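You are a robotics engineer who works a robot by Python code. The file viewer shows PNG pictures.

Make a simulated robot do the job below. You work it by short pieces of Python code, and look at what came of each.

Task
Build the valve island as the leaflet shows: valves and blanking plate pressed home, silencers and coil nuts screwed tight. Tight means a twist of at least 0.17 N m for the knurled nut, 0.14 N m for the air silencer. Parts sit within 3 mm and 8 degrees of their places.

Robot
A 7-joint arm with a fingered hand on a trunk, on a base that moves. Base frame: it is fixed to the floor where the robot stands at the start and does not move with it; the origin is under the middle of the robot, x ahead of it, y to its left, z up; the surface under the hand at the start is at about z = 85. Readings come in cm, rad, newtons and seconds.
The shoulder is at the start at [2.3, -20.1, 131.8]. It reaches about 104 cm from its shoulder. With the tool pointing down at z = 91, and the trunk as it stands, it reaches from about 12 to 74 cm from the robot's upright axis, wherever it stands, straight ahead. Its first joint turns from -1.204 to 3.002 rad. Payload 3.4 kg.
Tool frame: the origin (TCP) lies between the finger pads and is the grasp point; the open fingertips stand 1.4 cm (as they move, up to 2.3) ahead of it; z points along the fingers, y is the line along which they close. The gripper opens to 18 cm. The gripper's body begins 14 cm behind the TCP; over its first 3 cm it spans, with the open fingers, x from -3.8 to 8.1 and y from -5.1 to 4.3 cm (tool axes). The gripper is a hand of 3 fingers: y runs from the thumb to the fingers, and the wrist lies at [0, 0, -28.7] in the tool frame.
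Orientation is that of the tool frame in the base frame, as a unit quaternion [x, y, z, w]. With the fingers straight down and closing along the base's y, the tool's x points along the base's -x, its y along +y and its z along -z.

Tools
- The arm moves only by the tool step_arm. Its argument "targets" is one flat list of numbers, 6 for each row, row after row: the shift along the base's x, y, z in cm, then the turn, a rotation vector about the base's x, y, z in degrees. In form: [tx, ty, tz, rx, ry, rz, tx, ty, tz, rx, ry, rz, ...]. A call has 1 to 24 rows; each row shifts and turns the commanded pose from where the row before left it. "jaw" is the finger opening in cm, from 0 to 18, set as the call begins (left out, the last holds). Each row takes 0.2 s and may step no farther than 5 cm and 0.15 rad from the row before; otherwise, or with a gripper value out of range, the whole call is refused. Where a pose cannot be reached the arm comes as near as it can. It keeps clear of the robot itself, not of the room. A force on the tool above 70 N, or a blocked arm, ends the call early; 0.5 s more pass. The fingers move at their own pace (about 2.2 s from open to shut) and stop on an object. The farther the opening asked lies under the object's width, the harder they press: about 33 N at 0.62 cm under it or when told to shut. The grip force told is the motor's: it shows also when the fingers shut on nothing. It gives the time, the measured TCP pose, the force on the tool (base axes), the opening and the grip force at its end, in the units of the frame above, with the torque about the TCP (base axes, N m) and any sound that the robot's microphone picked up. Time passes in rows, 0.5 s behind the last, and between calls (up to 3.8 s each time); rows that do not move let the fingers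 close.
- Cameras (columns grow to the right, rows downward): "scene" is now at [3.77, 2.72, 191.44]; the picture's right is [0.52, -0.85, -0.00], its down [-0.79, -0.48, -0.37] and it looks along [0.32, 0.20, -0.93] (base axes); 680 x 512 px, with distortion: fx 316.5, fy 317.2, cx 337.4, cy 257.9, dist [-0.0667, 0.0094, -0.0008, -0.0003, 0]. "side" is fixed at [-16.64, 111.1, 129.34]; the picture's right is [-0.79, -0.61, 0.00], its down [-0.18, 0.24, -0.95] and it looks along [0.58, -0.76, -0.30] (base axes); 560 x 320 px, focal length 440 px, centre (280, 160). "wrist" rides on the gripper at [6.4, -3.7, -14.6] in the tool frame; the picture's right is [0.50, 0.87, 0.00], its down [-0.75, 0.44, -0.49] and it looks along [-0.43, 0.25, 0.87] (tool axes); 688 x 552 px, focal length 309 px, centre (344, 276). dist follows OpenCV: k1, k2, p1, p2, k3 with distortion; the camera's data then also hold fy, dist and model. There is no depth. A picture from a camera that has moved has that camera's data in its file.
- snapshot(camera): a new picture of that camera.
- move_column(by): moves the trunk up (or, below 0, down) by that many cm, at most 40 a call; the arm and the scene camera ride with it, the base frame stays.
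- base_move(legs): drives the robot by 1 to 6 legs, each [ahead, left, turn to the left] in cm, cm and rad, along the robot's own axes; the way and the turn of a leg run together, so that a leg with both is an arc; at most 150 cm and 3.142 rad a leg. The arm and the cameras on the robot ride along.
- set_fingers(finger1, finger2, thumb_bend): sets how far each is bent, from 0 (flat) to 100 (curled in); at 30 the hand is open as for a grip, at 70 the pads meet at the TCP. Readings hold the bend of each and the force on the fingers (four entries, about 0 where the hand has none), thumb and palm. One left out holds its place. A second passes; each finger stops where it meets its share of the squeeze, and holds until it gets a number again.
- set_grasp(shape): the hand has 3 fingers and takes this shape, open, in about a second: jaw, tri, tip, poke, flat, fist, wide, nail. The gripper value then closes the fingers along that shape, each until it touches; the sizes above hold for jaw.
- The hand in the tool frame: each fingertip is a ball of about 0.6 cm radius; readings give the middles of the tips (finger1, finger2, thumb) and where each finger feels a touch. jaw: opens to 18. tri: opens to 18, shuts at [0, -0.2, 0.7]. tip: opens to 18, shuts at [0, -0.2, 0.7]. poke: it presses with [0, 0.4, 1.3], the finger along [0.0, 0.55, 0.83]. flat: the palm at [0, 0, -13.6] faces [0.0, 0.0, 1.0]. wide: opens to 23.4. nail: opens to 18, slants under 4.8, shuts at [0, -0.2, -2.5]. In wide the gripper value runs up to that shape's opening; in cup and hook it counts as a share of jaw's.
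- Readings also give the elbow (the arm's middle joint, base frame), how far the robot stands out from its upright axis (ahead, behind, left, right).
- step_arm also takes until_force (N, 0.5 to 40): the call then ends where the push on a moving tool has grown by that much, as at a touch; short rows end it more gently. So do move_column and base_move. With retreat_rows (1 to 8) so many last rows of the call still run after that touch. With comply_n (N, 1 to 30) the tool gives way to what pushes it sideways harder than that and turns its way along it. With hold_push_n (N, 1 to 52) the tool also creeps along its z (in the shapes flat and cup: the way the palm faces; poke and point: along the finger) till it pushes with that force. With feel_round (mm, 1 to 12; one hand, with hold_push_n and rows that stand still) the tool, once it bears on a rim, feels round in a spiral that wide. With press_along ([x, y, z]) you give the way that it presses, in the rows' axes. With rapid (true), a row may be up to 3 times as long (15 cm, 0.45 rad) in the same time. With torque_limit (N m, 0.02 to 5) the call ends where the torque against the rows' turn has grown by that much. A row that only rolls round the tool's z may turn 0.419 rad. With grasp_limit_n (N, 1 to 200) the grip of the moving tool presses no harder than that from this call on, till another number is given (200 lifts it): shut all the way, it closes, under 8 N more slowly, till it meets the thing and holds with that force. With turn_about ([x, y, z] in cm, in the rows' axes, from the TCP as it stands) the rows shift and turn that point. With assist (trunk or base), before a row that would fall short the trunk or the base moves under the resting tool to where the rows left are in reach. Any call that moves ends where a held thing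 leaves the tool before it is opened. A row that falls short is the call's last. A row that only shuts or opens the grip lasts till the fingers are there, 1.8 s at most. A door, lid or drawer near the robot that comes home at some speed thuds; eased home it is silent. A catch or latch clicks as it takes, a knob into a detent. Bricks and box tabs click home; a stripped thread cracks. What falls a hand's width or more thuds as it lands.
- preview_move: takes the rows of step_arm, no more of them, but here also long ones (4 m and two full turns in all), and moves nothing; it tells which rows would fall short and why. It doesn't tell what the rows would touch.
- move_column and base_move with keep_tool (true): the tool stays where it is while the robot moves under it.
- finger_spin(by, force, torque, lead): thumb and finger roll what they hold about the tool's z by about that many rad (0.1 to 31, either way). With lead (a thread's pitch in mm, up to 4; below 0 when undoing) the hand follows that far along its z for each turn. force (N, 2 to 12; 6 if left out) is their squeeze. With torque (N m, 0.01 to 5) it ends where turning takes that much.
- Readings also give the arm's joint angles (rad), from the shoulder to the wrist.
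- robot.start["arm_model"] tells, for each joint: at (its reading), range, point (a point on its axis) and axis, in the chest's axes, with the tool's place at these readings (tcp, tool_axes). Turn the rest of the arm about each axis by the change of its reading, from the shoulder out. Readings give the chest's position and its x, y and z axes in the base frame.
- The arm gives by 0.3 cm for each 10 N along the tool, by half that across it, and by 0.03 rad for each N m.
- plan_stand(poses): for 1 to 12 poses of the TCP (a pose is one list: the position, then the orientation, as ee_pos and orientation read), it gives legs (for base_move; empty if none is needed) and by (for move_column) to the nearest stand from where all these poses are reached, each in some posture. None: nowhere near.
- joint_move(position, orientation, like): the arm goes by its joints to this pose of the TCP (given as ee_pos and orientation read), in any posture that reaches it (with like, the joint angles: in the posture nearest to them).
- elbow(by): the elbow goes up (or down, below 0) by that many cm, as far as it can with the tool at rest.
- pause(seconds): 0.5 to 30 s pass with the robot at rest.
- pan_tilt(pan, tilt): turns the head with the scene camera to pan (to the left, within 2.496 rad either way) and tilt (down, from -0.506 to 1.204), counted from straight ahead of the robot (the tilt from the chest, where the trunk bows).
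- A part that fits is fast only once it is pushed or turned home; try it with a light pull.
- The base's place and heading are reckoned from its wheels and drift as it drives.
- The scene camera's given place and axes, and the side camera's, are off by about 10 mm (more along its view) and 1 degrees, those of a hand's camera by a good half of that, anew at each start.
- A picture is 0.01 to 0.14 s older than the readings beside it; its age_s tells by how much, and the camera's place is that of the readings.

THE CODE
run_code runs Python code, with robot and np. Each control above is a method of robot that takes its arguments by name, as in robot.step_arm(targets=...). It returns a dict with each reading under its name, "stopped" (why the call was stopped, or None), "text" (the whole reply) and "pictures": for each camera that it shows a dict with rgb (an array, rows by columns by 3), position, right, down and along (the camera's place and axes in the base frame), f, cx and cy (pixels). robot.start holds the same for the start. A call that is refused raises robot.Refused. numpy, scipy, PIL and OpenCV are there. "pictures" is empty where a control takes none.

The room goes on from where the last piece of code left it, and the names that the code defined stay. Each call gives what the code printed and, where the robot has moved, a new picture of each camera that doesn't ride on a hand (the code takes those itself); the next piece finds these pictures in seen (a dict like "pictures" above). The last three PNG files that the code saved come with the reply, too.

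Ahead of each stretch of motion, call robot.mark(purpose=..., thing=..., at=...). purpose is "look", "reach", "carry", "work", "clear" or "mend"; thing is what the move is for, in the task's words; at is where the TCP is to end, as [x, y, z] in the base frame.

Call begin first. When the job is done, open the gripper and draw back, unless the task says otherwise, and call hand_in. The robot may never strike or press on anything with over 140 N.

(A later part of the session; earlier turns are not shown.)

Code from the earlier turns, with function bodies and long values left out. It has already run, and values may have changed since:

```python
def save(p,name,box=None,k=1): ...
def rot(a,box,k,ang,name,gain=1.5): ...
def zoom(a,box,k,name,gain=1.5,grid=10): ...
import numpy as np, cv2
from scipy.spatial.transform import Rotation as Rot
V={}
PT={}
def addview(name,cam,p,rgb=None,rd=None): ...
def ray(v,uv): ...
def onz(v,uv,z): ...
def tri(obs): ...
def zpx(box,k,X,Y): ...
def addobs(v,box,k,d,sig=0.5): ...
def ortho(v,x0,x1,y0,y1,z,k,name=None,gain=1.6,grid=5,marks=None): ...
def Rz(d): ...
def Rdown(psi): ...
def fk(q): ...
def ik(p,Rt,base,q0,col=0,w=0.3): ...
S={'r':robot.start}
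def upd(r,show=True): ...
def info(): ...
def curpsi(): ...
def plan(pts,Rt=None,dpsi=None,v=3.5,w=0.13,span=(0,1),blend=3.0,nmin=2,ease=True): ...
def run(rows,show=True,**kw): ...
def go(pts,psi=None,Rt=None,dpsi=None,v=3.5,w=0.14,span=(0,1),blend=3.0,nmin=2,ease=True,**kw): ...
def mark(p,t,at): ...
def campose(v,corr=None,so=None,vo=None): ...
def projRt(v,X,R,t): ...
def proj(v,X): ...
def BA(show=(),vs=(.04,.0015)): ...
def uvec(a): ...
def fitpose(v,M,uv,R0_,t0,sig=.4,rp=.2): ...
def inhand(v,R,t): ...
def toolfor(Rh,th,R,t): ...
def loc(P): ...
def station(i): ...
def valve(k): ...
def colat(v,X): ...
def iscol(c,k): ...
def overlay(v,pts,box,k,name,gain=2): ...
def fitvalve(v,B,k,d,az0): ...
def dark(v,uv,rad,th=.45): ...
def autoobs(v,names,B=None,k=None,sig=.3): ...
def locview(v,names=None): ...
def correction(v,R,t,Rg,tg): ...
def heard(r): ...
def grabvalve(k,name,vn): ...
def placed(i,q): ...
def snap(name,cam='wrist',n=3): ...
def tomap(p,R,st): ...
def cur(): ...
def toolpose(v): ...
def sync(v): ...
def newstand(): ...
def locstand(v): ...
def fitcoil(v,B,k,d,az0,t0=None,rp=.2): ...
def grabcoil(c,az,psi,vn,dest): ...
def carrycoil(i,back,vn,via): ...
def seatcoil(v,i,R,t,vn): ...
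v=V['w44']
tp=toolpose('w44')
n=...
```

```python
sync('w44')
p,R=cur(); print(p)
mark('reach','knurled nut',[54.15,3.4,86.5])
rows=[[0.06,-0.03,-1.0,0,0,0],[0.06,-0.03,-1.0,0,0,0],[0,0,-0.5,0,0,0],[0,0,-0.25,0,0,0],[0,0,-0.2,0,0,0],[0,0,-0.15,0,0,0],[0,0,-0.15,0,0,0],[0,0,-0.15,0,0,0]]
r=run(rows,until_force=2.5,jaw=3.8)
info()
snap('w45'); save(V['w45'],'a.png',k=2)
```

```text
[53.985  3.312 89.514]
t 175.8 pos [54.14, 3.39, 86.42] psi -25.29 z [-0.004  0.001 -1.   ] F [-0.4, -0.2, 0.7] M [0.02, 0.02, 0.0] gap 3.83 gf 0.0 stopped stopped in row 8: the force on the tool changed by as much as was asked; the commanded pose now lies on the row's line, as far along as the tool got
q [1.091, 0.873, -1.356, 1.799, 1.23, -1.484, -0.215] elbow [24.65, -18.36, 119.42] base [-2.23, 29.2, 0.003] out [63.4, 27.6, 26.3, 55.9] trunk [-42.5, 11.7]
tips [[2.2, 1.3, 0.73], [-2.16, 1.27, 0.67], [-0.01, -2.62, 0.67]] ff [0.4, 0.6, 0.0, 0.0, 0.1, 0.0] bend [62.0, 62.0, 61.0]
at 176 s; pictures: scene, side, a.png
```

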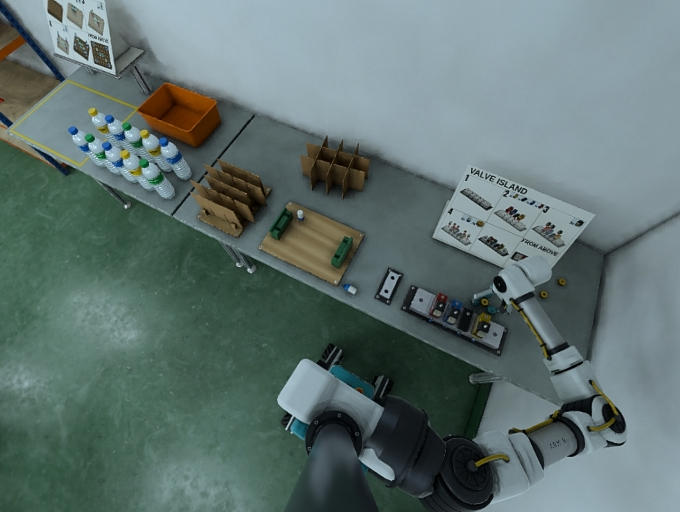

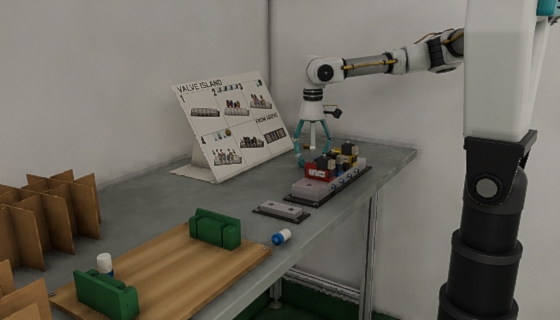

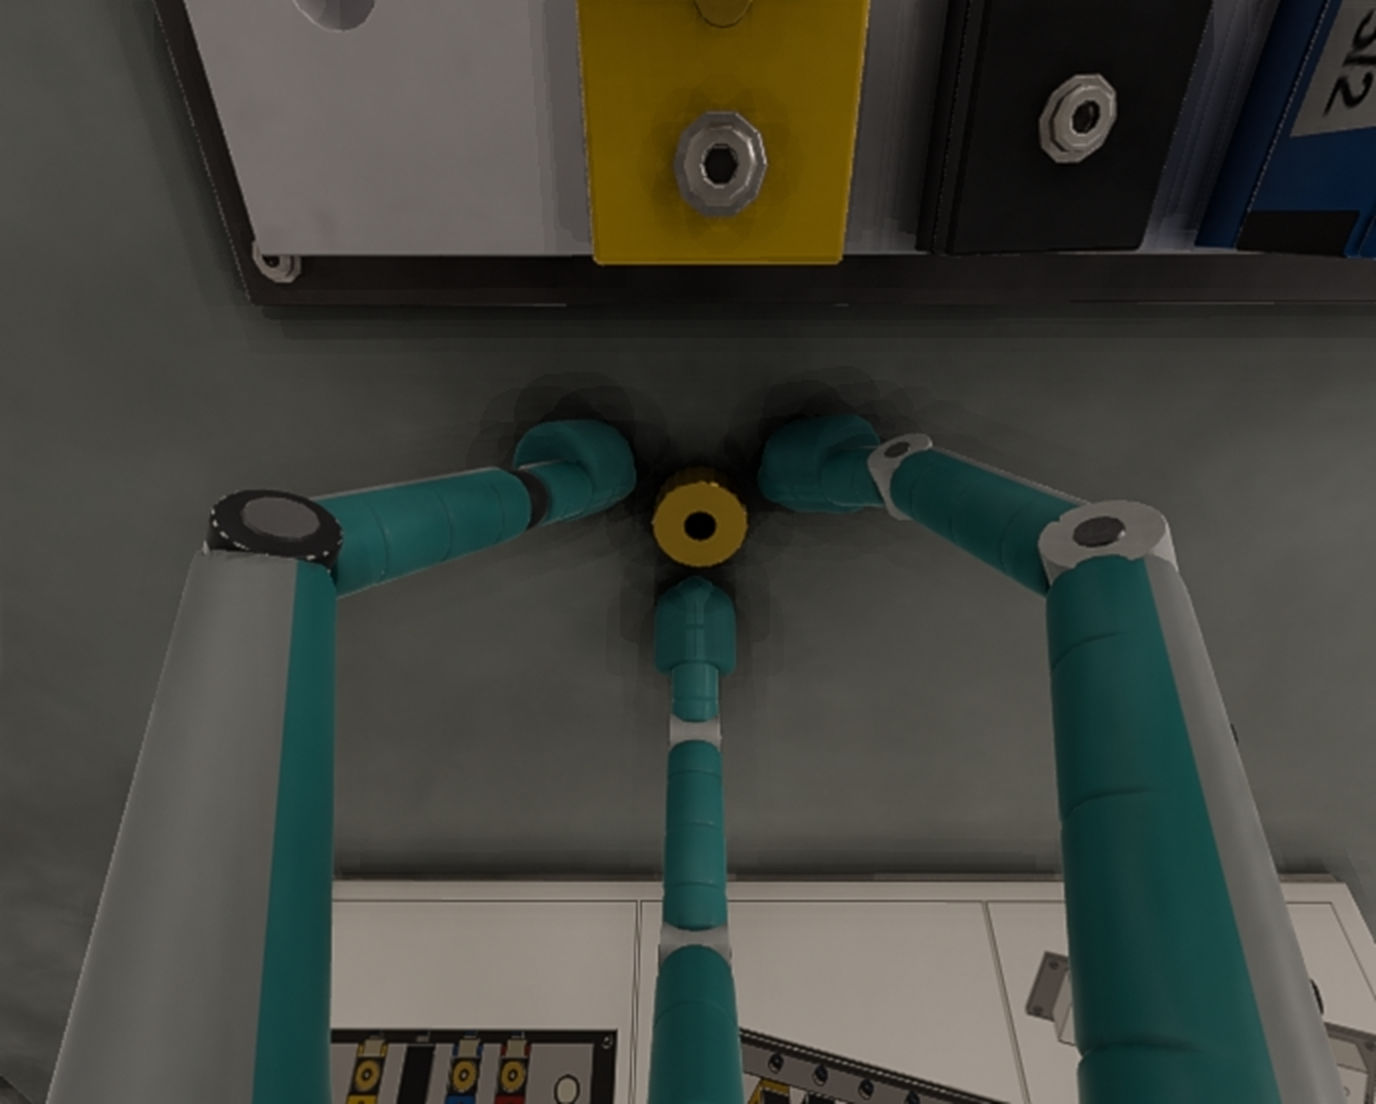

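```python
r=run([[0,0,0,0,0,0]]*4,jaw=0,grasp_limit_n=8)
info(); print(r['text'])
snap('w46'); zoom(V['w46'],(270,190,430,330),7,'a.png',gain=1.6)
```

```text
t 178.0 pos [54.13, 3.37, 86.44] psi -25.29 z [-0.006  0.001 -1.   ] F [-0.1, 0.4, -0.4] M [0.01, -0.01, 0.0] gap 2.23 gf 8.2 stopped None
q [1.091, 0.873, -1.354, 1.799, 1.23, -1.485, -0.215] elbow [24.65, -18.36, 119.42] base [-2.23, 29.2, 0.003] out [63.0, 27.6, 26.3, 55.9] trunk [-42.5, 11.7]
tips [[1.37, 0.88, 0.68], [-1.47, 0.84, 0.73], [0.01, -1.53, 0.59]] ff [6.8, 6.6, 0.0, 0.1, 6.8, 0.0] bend [66.0, 66.0, 65.0]
time: 178.0
ee_pos: [54.13, 3.37, 86.44]
orientation: [0.219, 0.976, 0.0, -0.003]
wrist_force: [-0.1, 0.4, -0.4]
mean force: [0.09, -0.11, 0.79]
moment: [0.01, -0.01, 0.0]
finger_gap: 2.23
grasp_force: 8.2
shape: tip
bend: [66.0, 66.0, 65.0]
finger forces: [6.8, 6.6, 0.0, 0.1, 6.8, 0.0]
fingertips: [[1.37, 0.88, 0.68], [-1.47, 0.84, 0.73], [0.01, -1.53, 0.59]]
touch: [[1.08, 0.65, 0.7], [-1.15, 0.62, 0.75], [0.01, -1.09, 0.58]]
joint angles: [1.091, 0.873, -1.354, 1.799, 1.23, -1.485, -0.215]
elbow: [24.65, -18.36, 119.42]
joints allow a turn about the tool's z of: [3.316, -2.793]
trunk travel left (down, up): [-42.5, 11.7]
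robot x, y, heading: [-2.23, 29.2, 0.003]
stands out: [63.0, 27.6, 26.3, 55.9]
chest position: [-1.49, 28.37, 131.99]
chest axes: [[0.9999, 0.0088, -0.0115], [-0.0087, 1.0, 0.0046], [0.0116, -0.0045, 0.9999]]
head pan, tilt: [0.548, 1.187]
at 178 s; pictures: scene, side, a.png
```

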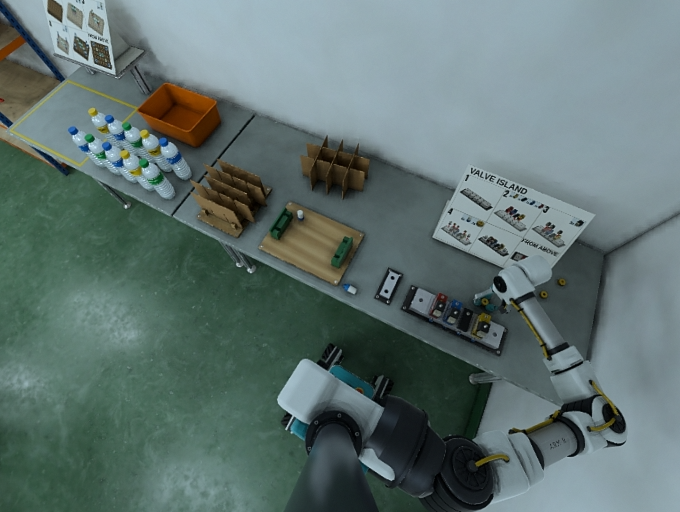

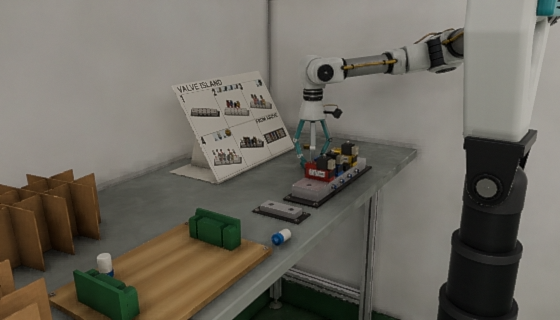

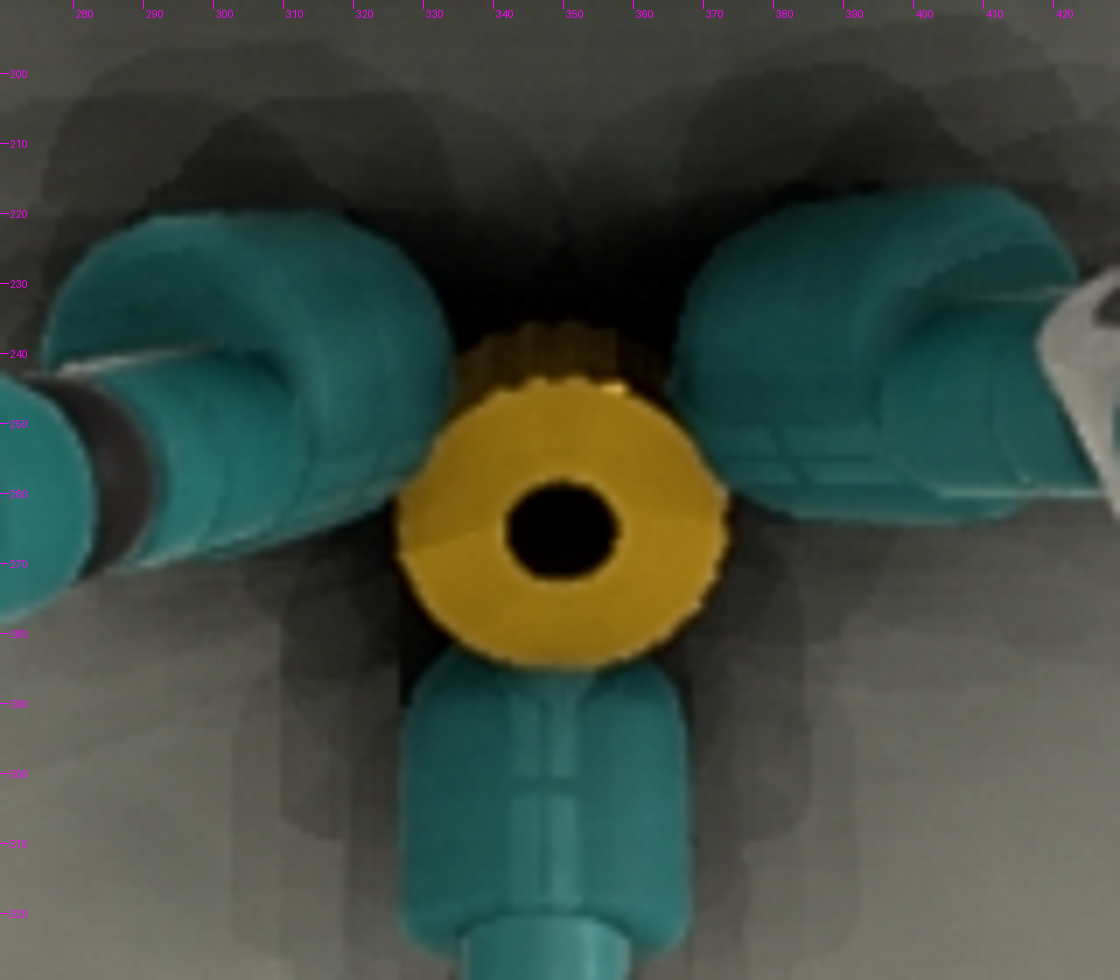

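```python
autoobs('w46',{'nut1':(699,530)})
print(S.get('map') is not None, cur()[0])
tgt=np.array([41.71,12.33,98.9])
mark('carry','knurled nut',[41.75,12.4,96.6])
p,R=cur()
rows=plan([p+[0,0,8],[50,6.3,100.2],tgt],dpsi=170,v=2.5,w=0.145,span=(0.1,1),blend=4)
print(len(rows)); print(np.round(rows,2))
print(robot.preview_move(targets=[float(x) for x in np.ravel(rows[:24])])['text'])
```

```text
[('nut1', [0.7, 0.9])]
False [54.142  3.246 86.44 ]
12
[[ 0.    0.    0.9   0.    0.    0.  ]
 [ 0.    0.    2.03  0.    0.    0.  ]
 [-0.08  0.06  2.48  0.    0.    0.  ]
 [-0.48  0.35  2.41  0.    0.    0.  ]
 [-0.95  0.7   2.18  0.    0.   -0.  ]
 [-1.36  1.    1.81  0.    0.    0.  ]
 [-1.75  1.28  1.18 -0.    0.    0.  ]
 [-1.98  1.44  0.34 -0.    0.    0.  ]
 [-2.    1.45 -0.27 -0.    0.    0.  ]
 [-1.99  1.45 -0.31 -0.    0.    0.  ]
 [-1.3   0.95 -0.2  -0.    0.   -0.  ]
 [-0.54  0.39 -0.08 -0.    0.    0.  ]]
every row is in reach
fingertips at the last pose, as now bent (base frame): [[40.8, 13.8, 98.3], [43.3, 12.6, 98.3], [41.1, 11.1, 98.4]]
at 178 s; pictures: scene, side
```

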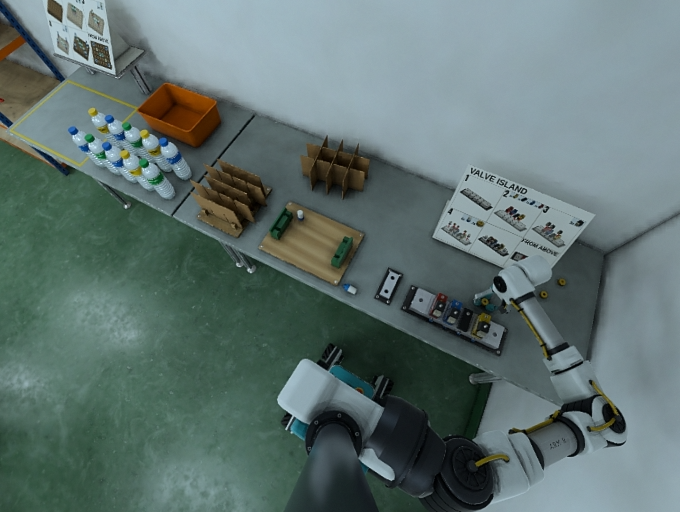

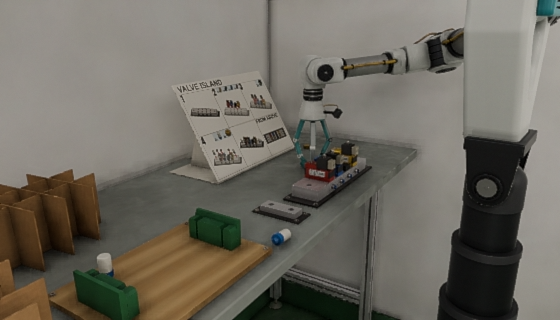

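```python
rows=plan([p+[0,0,8],[50,6.3,100.2],tgt],Rt=Rdown(140),dpsi=165,v=2.5,w=0.145,span=(0.05,1),blend=4)
print(len(rows)); print(np.round(rows,2))
pv=robot.preview_move(targets=[float(x) for x in np.ravel(rows[:24])])['text']; print(pv)
```

```text
23
[[ 0.    0.    0.43  0.    0.    0.  ]
 [ 0.    0.    0.97 -0.   -0.    1.05]
 [ 0.    0.    1.19 -0.   -0.02  8.26]
 [ 0.    0.    1.19  0.   -0.02  8.26]
 [-0.03  0.02  1.19  0.   -0.02  8.26]
 [-0.14  0.1   1.18  0.01 -0.02  8.26]
 [-0.24  0.18  1.15  0.01 -0.02  8.26]
 [-0.35  0.26  1.11  0.01 -0.01  8.26]
 [-0.46  0.34  1.05  0.01 -0.01  8.26]
 [-0.56  0.41  0.97  0.01 -0.01  8.26]
 [-0.64  0.47  0.88  0.01 -0.01  8.26]
 [-0.73  0.54  0.77  0.02 -0.01  8.26]
 [-0.83  0.61  0.59  0.02 -0.    8.26]
 [-0.9   0.66  0.41  0.02 -0.    8.26]
 [-0.94  0.69  0.22  0.02  0.    8.26]
 [-0.96  0.7   0.01  0.02  0.    8.26]
 [-0.96  0.7  -0.11  0.02  0.01  8.26]
 [-0.95  0.69 -0.15  0.02  0.01  8.26]
 [-0.95  0.69 -0.15  0.01  0.01  8.26]
 [-0.95  0.69 -0.15  0.01  0.01  8.26]
 [-0.95  0.69 -0.15  0.01  0.01  8.26]
 [-0.62  0.45 -0.1   0.01  0.01  5.4 ]
 [-0.26  0.19 -0.04  0.    0.    2.22]]
every row is in reach
fingertips at the last pose, as now bent (base frame): [[42.2, 10.9, 98.3], [40.1, 12.7, 98.3], [42.7, 13.6, 98.4]]
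at 178 s; pictures: scene, side
```

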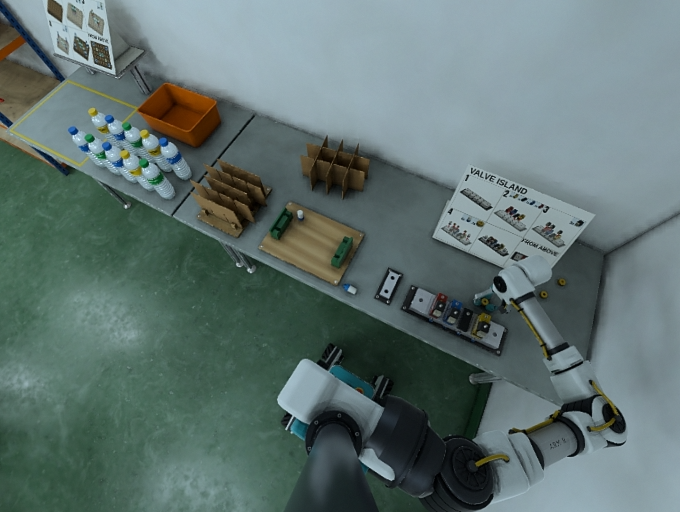

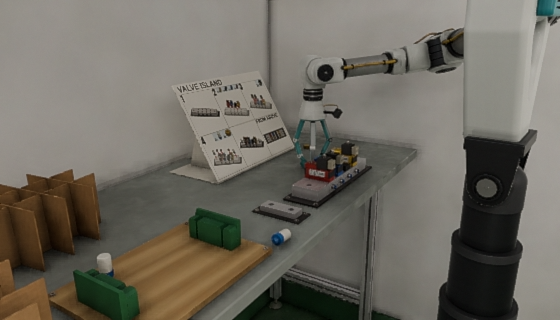

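```python
r=run(rows); info(); heard(r)
snap('w47'); save(V['w47'],'a.png',k=2); zoom(V['w47'],(270,170,430,330),6,'b.png',gain=1.6)
```

```text
t 183.7 pos [41.91, 12.44, 99.14] psi 140.74 z [-0.009  0.003 -1.   ] F [0.4, 0.9, -0.7] M [-0.01, 0.01, 0.0] gap 2.15 gf 7.8 stopped None
q [1.304, 0.937, -1.382, 2.321, 1.433, -1.655, -2.653] elbow [25.1, -19.97, 125.49] base [-2.23, 29.2, 0.003] out [53.8, 27.6, 26.3, 57.1] trunk [-42.5, 11.7]
tips [[1.37, 0.88, 0.68], [-1.4, 0.93, 0.7], [-0.05, -1.49, 0.7]] ff [7.2, 6.9, 0.0, 0.0, 6.8, 0.0] bend [65.0, 66.0, 66.0]
at 184 s; pictures: scene, side, a.png, b.png
```

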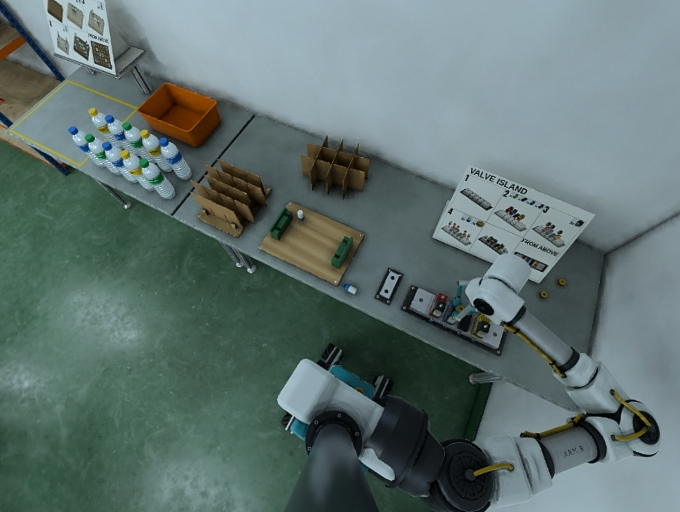

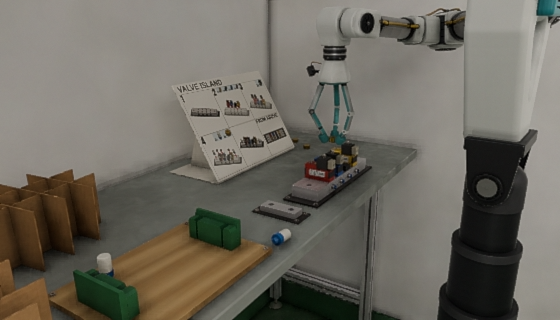

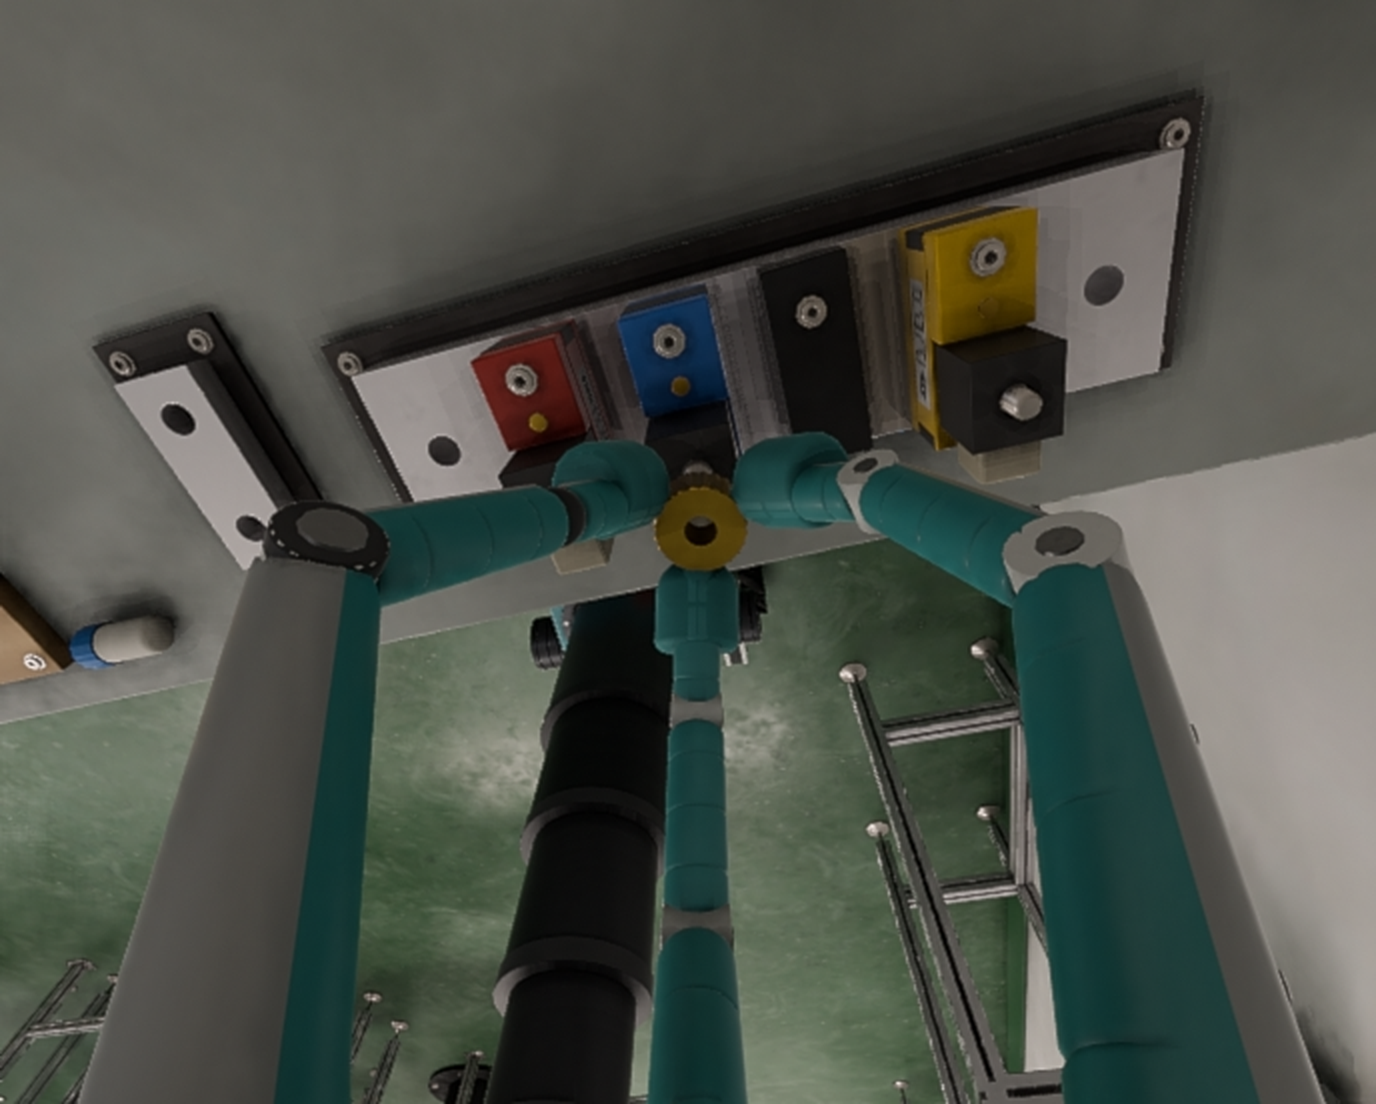

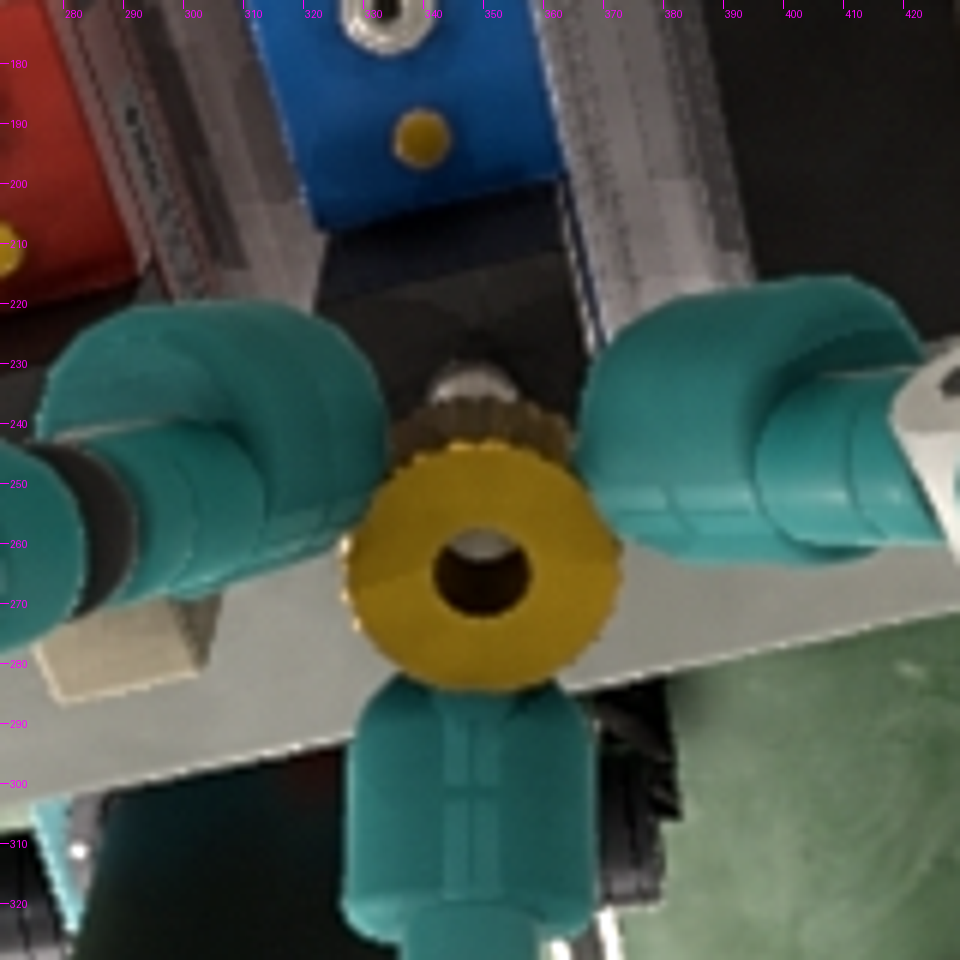

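```python
autoobs('w47',{'Ys':(988,257),'Ks':(811,312),'Bs':(669,341),'Rs':(521,380),'BR':(1177,134),'BL':(348,362),'hL':(444,450),'hR':(1104,285),'hs1':(199,341),'hs2':(121,362),'hofar':(178,419),'bds3':(34,661)})
locview('w47')
tp=toolpose('w47'); print(tp)
# nut in the tool: from w46 (nut on the bench)
locview('w46') if False else None
def nutcenter(v,uv,zt):
    # intersect pixel ray with plane at tool z=zt
    P,R=toolpose(v)
    a=onz(V[v],uv,P[2]-zt)
    return R.T@(a-P),a
for zt in (0.35,0.45,0.55):
    print(zt,nutcenter('w47',zpx((270,170),6,482,572),zt))
print('width px',(622-342)/6)
for nm in ['Bst']:
    print(proj(V['w47'],np.array([PT[nm],PT[nm]+np.array([0,0,-0.85])])))
```

```text
[('Ys', [1.4, 0.5]), ('Ks', [0.7, 0.4]), ('Bs', [-0.1, 0.8]), ('Rs', [-0.5, 0.9]), ('BR', [0.8, 0.5]), ('BL', [-0.2, 2.0]), ('hL', [0.2, 0.7]), ('hR', [-0.1, 0.3]), ('hs1', [-1.1, 0.6]), ('hs2', [-1.1, 1.6]), ('hofar', [0.2, 0.3]), ('bds3', [1.7, -0.0])]
view off [ 0.063 -0.106  0.099  0.004  0.001  0.001] [('Ys', 0.3), ('Ks', 0.1), ('Bs', 0.8), ('Rs', 0.2), ('BR', 0.6), ('BL', 1.0), ('hL', 0.2), ('hR', 0.3), ('hs1', 0.2), ('hs2', 0.8), ('hofar', 0.4), ('bds3', 1.4)]
(array([41.997, 12.255, 99.098]), array([[ 0.771, -0.637, -0.01 ],
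       [-0.637, -0.771,  0.005],
       [-0.011,  0.003, -1.   ]]))
0.35 (array([-0.016,  0.104,  0.35 ]), array([41.915, 12.187, 98.748]))
0.45 (array([-0.059,  0.131,  0.451]), array([41.863, 12.194, 98.648]))
0.55 (array([-0.103,  0.158,  0.552]), array([41.812, 12.202, 98.548]))
width px 46.666666666666664
[[347.868 241.669]
 [347.876 236.47 ]]
at 184 s; pictures: none, as the robot has not moved
```

```python
sync('w47')
z0=S['r']['ee_pos'][2] if 'r' in S else None
rows=[[-0.09,0.07,-0.6,-0.15,-0.28,0],[-0.08,0.06,-0.8,-0.14,-0.28,0],[0,0,-0.5,0,0,0],[0,0,-0.3,0,0,0]]+[[0,0,-0.15,0,0,0]]*8
r=run(rows,until_force=2.5); info(); heard(r)
print('dz',r['ee_pos'][2]-z0)
snap('w48'); zoom(V['w48'],(270,170,430,330),6,'b.png',gain=1.6); save(V['w48'],'a.png',k=2)
```

```text
t 186.1 pos [41.63, 12.64, 96.55] psi 140.59 z [ 0.003  0.003 -1.   ] F [1.4, -2.0, -0.9] M [-0.06, 0.01, 0.03] gap 2.18 gf 8.0 stopped stopped in row 8: the force on the tool changed by as much as was asked; the commanded pose now lies on the row's line, as far along as the tool got
q [1.25, 0.934, -1.419, 2.323, 1.344, -1.621, -2.648] elbow [24.8, -19.92, 124.31] base [-2.23, 29.2, 0.003] out [53.4, 27.6, 26.3, 56.9] trunk [-42.5, 11.7]
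tips [[1.48, 0.92, 0.77], [-1.33, 0.93, 0.52], [-0.05, -1.49, 0.7]] ff [8.2, 6.8, 0.0, 0.1, 6.6, 0.1] bend [65.0, 66.0, 66.0]
dz -2.5900000000000034
at 186 s; pictures: scene, side, b.png, a.png
```

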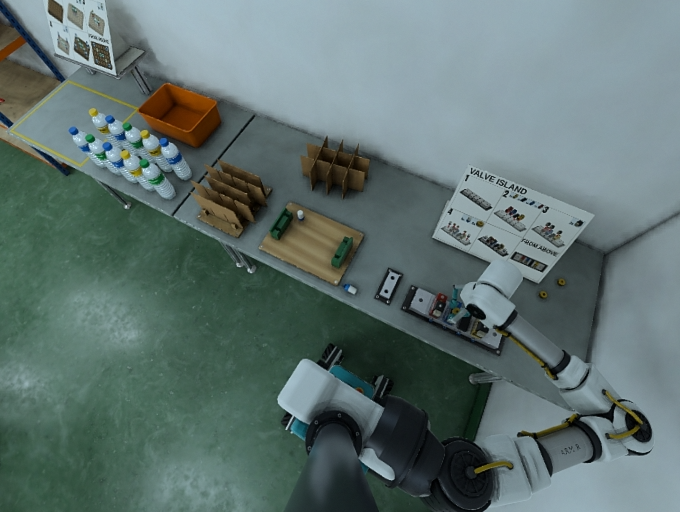

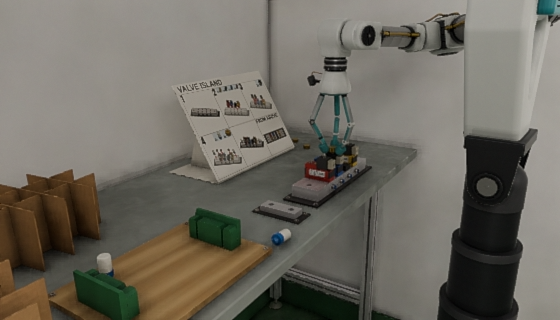

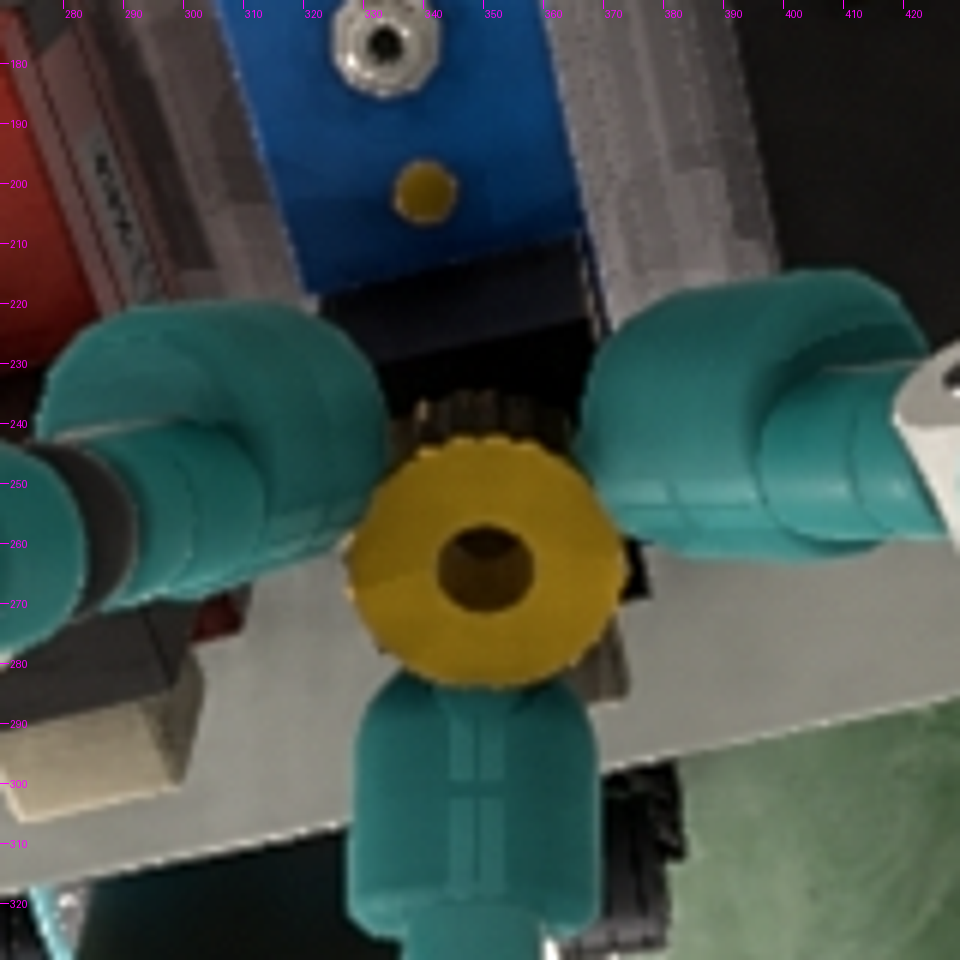

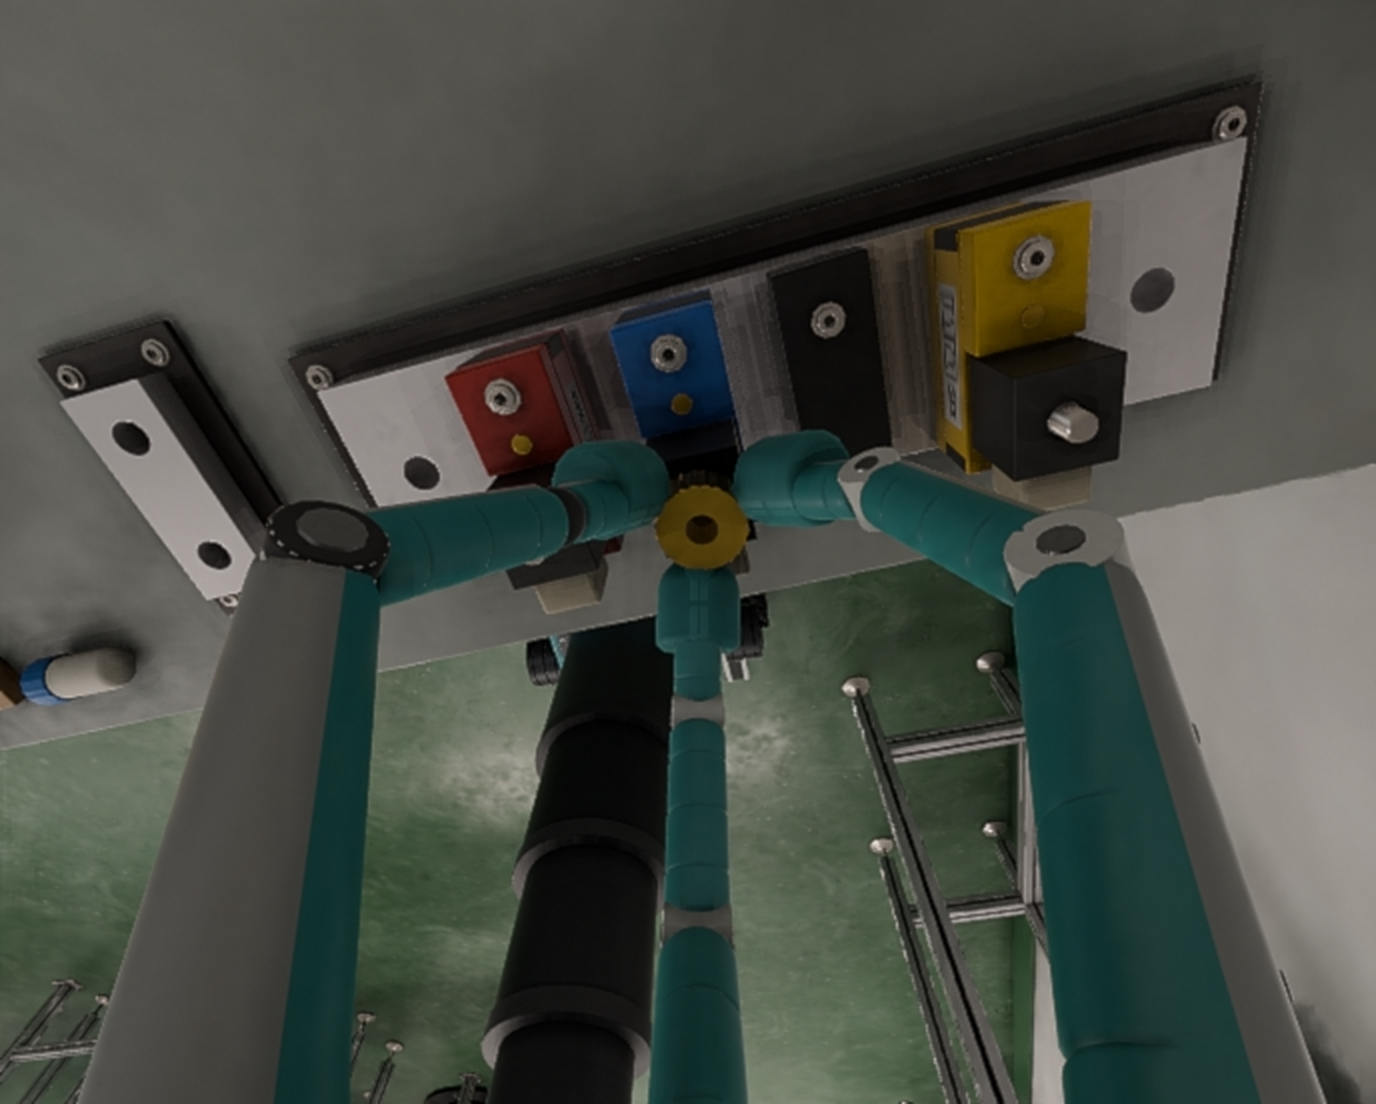

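```python
autoobs('w48',{'Ys':(1036,257),'Ks':(828,319),'Bs':(668,354),'Rs':(502,397),'BR':(1233,123),'BL':(318,376),'hL':(422,472),'hR':(1152,290),'hs1':(155,352),'hs2':(70,378),'hofar':(130,437),'honear':(213,555)})
locview('w48')
tp=toolpose('w48'); print(tp)
print(nutcenter('w48',zpx((270,170),6,486,569),0.42))
r=robot.pause(seconds=0.5) if False else None
print(S['r']['text'])
```

```text
[('Ys', [0.6, 0.7]), ('Ks', [0.7, 1.2]), ('Bs', [0.3, 0.6]), ('Rs', [-0.7, 1.2]), ('BR', [0.5, 0.8]), ('BL', [-0.5, 1.8]), ('hL', [-0.2, 0.8]), ('hR', [0.2, 0.3]), ('hs1', [-1.7, 1.1]), ('hs2', [-1.6, 0.5]), ('hofar', [0.7, 0.8]), ('honear', [0.7, 0.3])]
view off [-0.053  0.004 -0.113  0.001 -0.001 -0.   ] [('Ys', 0.3), ('Ks', 0.4), ('Bs', 0.6), ('Rs', 0.3), ('BR', 0.2), ('BL', 1.0), ('hL', 0.2), ('hR', 0.4), ('hs1', 0.3), ('hs2', 0.4), ('hofar', 0.3), ('honear', 0.3)]
(array([41.78 , 12.417, 96.407]), array([[ 0.77 , -0.637,  0.006],
       [-0.637, -0.771, -0.   ],
       [ 0.004, -0.003, -1.   ]]))
(array([-0.005,  0.137,  0.42 ]), array([41.691, 12.314, 95.987]))
time: 186.1
ee_pos: [41.63, 12.64, 96.55]
orientation: [0.941, -0.337, 0.001, -0.002]
wrist_force: [1.4, -2.0, -0.9]
moment: [-0.06, 0.01, 0.03]
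finger_gap: 2.18
grasp_force: 8.0
shape: tip
bend: [65.0, 66.0, 66.0]
finger forces: [8.2, 6.8, 0.0, 0.1, 6.6, 0.1]
fingertips: [[1.48, 0.92, 0.77], [-1.33, 0.93, 0.52], [-0.05, -1.49, 0.7]]
touch: [[1.1, 0.65, 0.73], [-1.05, 0.57, 0.61], [-0.06, -1.14, 0.69]]
joint angles: [1.25, 0.934, -1.419, 2.323, 1.344, -1.621, -2.648]
elbow: [24.8, -19.92, 124.31]
joints allow a turn about the tool's z of: [5.76, -0.349]
trunk travel left (down, up): [-42.5, 11.7]
robot x, y, heading: [-2.23, 29.2, 0.003]
stands out: [53.4, 27.6, 26.3, 56.9]
chest position: [-1.58, 28.29, 132.07]
chest axes: [[0.9999, 0.0088, -0.0108], [-0.0087, 1.0, 0.0047], [0.0108, -0.0046, 0.9999]]
head pan, tilt: [0.548, 1.187]
stopped in row 8: the force on the tool changed by as much as was asked; the commanded pose now lies on the row's line, as far along as the tool got
at 186 s; pictures: none, as the robot has not moved
```

```python
mark('work','knurled nut',[41.65,12.55,96.1])
def toolz():
    return Rot.from_quat(S['r']['orientation']).as_matrix()[:,2]
def roll(total,step=23.0,first=None):
    # total in degrees, positive = clockwise from above (about the tool's z)
    n=int(np.ceil(abs(total)/step-1e-9))
    w=np.ones(n+1) if n>=3 else np.ones(n)
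    if n>=3: w[0]=0.5; w[-1]=0.5
    w=w/w.sum()*total
    z=np.array([0,0,-1.0])
    rows=[[0,0,0,*(z*a)] for a in w]
    return ([first] if first is not None else [])+rows
Rr=Rot.from_quat(S['r']['orientation']).as_matrix()
ta=Rr@np.array([-0.03,0.12,0.9]); print(ta)
rows=[[0.04,-0.06,0,0,0,0],[0,0,0,0,0,0]]+roll(315)
z0=S['r']['ee_pos'][2]
try:
    r=run(rows,hold_push_n=3,torque_limit=0.12,turn_about=[float(x) for x in ta])
    print(r['text']); print('dz',r['ee_pos'][2]-z0)
    snap('w49'); zoom(V['w49'],(270,170,430,330),6,'b.png',gain=1.6); save(V['w49'],'a.png',k=2)
except robot.Refused as e:
    print('refused',e)
```

```text
[-0.096 -0.071 -0.901]
t 190.4 pos [41.53, 12.45, 96.25] psi -174.38 z [ 0.002  0.002 -1.   ] F [1.8, -0.6, 3.1] M [-0.01, -0.04, 0.01] gap 2.19 gf 7.8 stopped None
time: 190.4
ee_pos: [41.53, 12.45, 96.25]
orientation: [0.999, 0.049, 0.001, -0.001]
wrist_force: [1.8, -0.6, 3.1]
moment: [-0.01, -0.04, 0.01]
finger_gap: 2.19
grasp_force: 7.8
shape: tip
bend: [65.0, 66.0, 66.0]
finger forces: [8.5, 7.7, 0.1, 0.1, 6.9, 0.0]
fingertips: [[1.48, 0.92, 0.77], [-1.33, 0.93, 0.52], [-0.05, -1.49, 0.7]]
touch: [[1.13, 0.82, 0.68], [-0.95, 0.68, 0.58], [-0.04, -1.12, 0.65]]
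joint angles: [0.867, 0.826, -0.988, 2.316, 1.23, -1.888, 2.777]
elbow: [23.05, -17.47, 115.24]
joints allow a turn about the tool's z of: [0.175, -5.76]
trunk travel left (down, up): [-42.5, 11.7]
robot x, y, heading: [-2.23, 29.2, 0.003]
stands out: [51.7, 27.6, 26.3, 55.2]
chest position: [-1.59, 28.32, 132.07]
chest axes: [[0.9999, 0.0088, -0.0107], [-0.0087, 1.0, 0.0044], [0.0107, -0.0043, 0.9999]]
head pan, tilt: [0.548, 1.187]
dz -0.29999999999999716
at 190 s; pictures: scene, side, b.png, a.png
```

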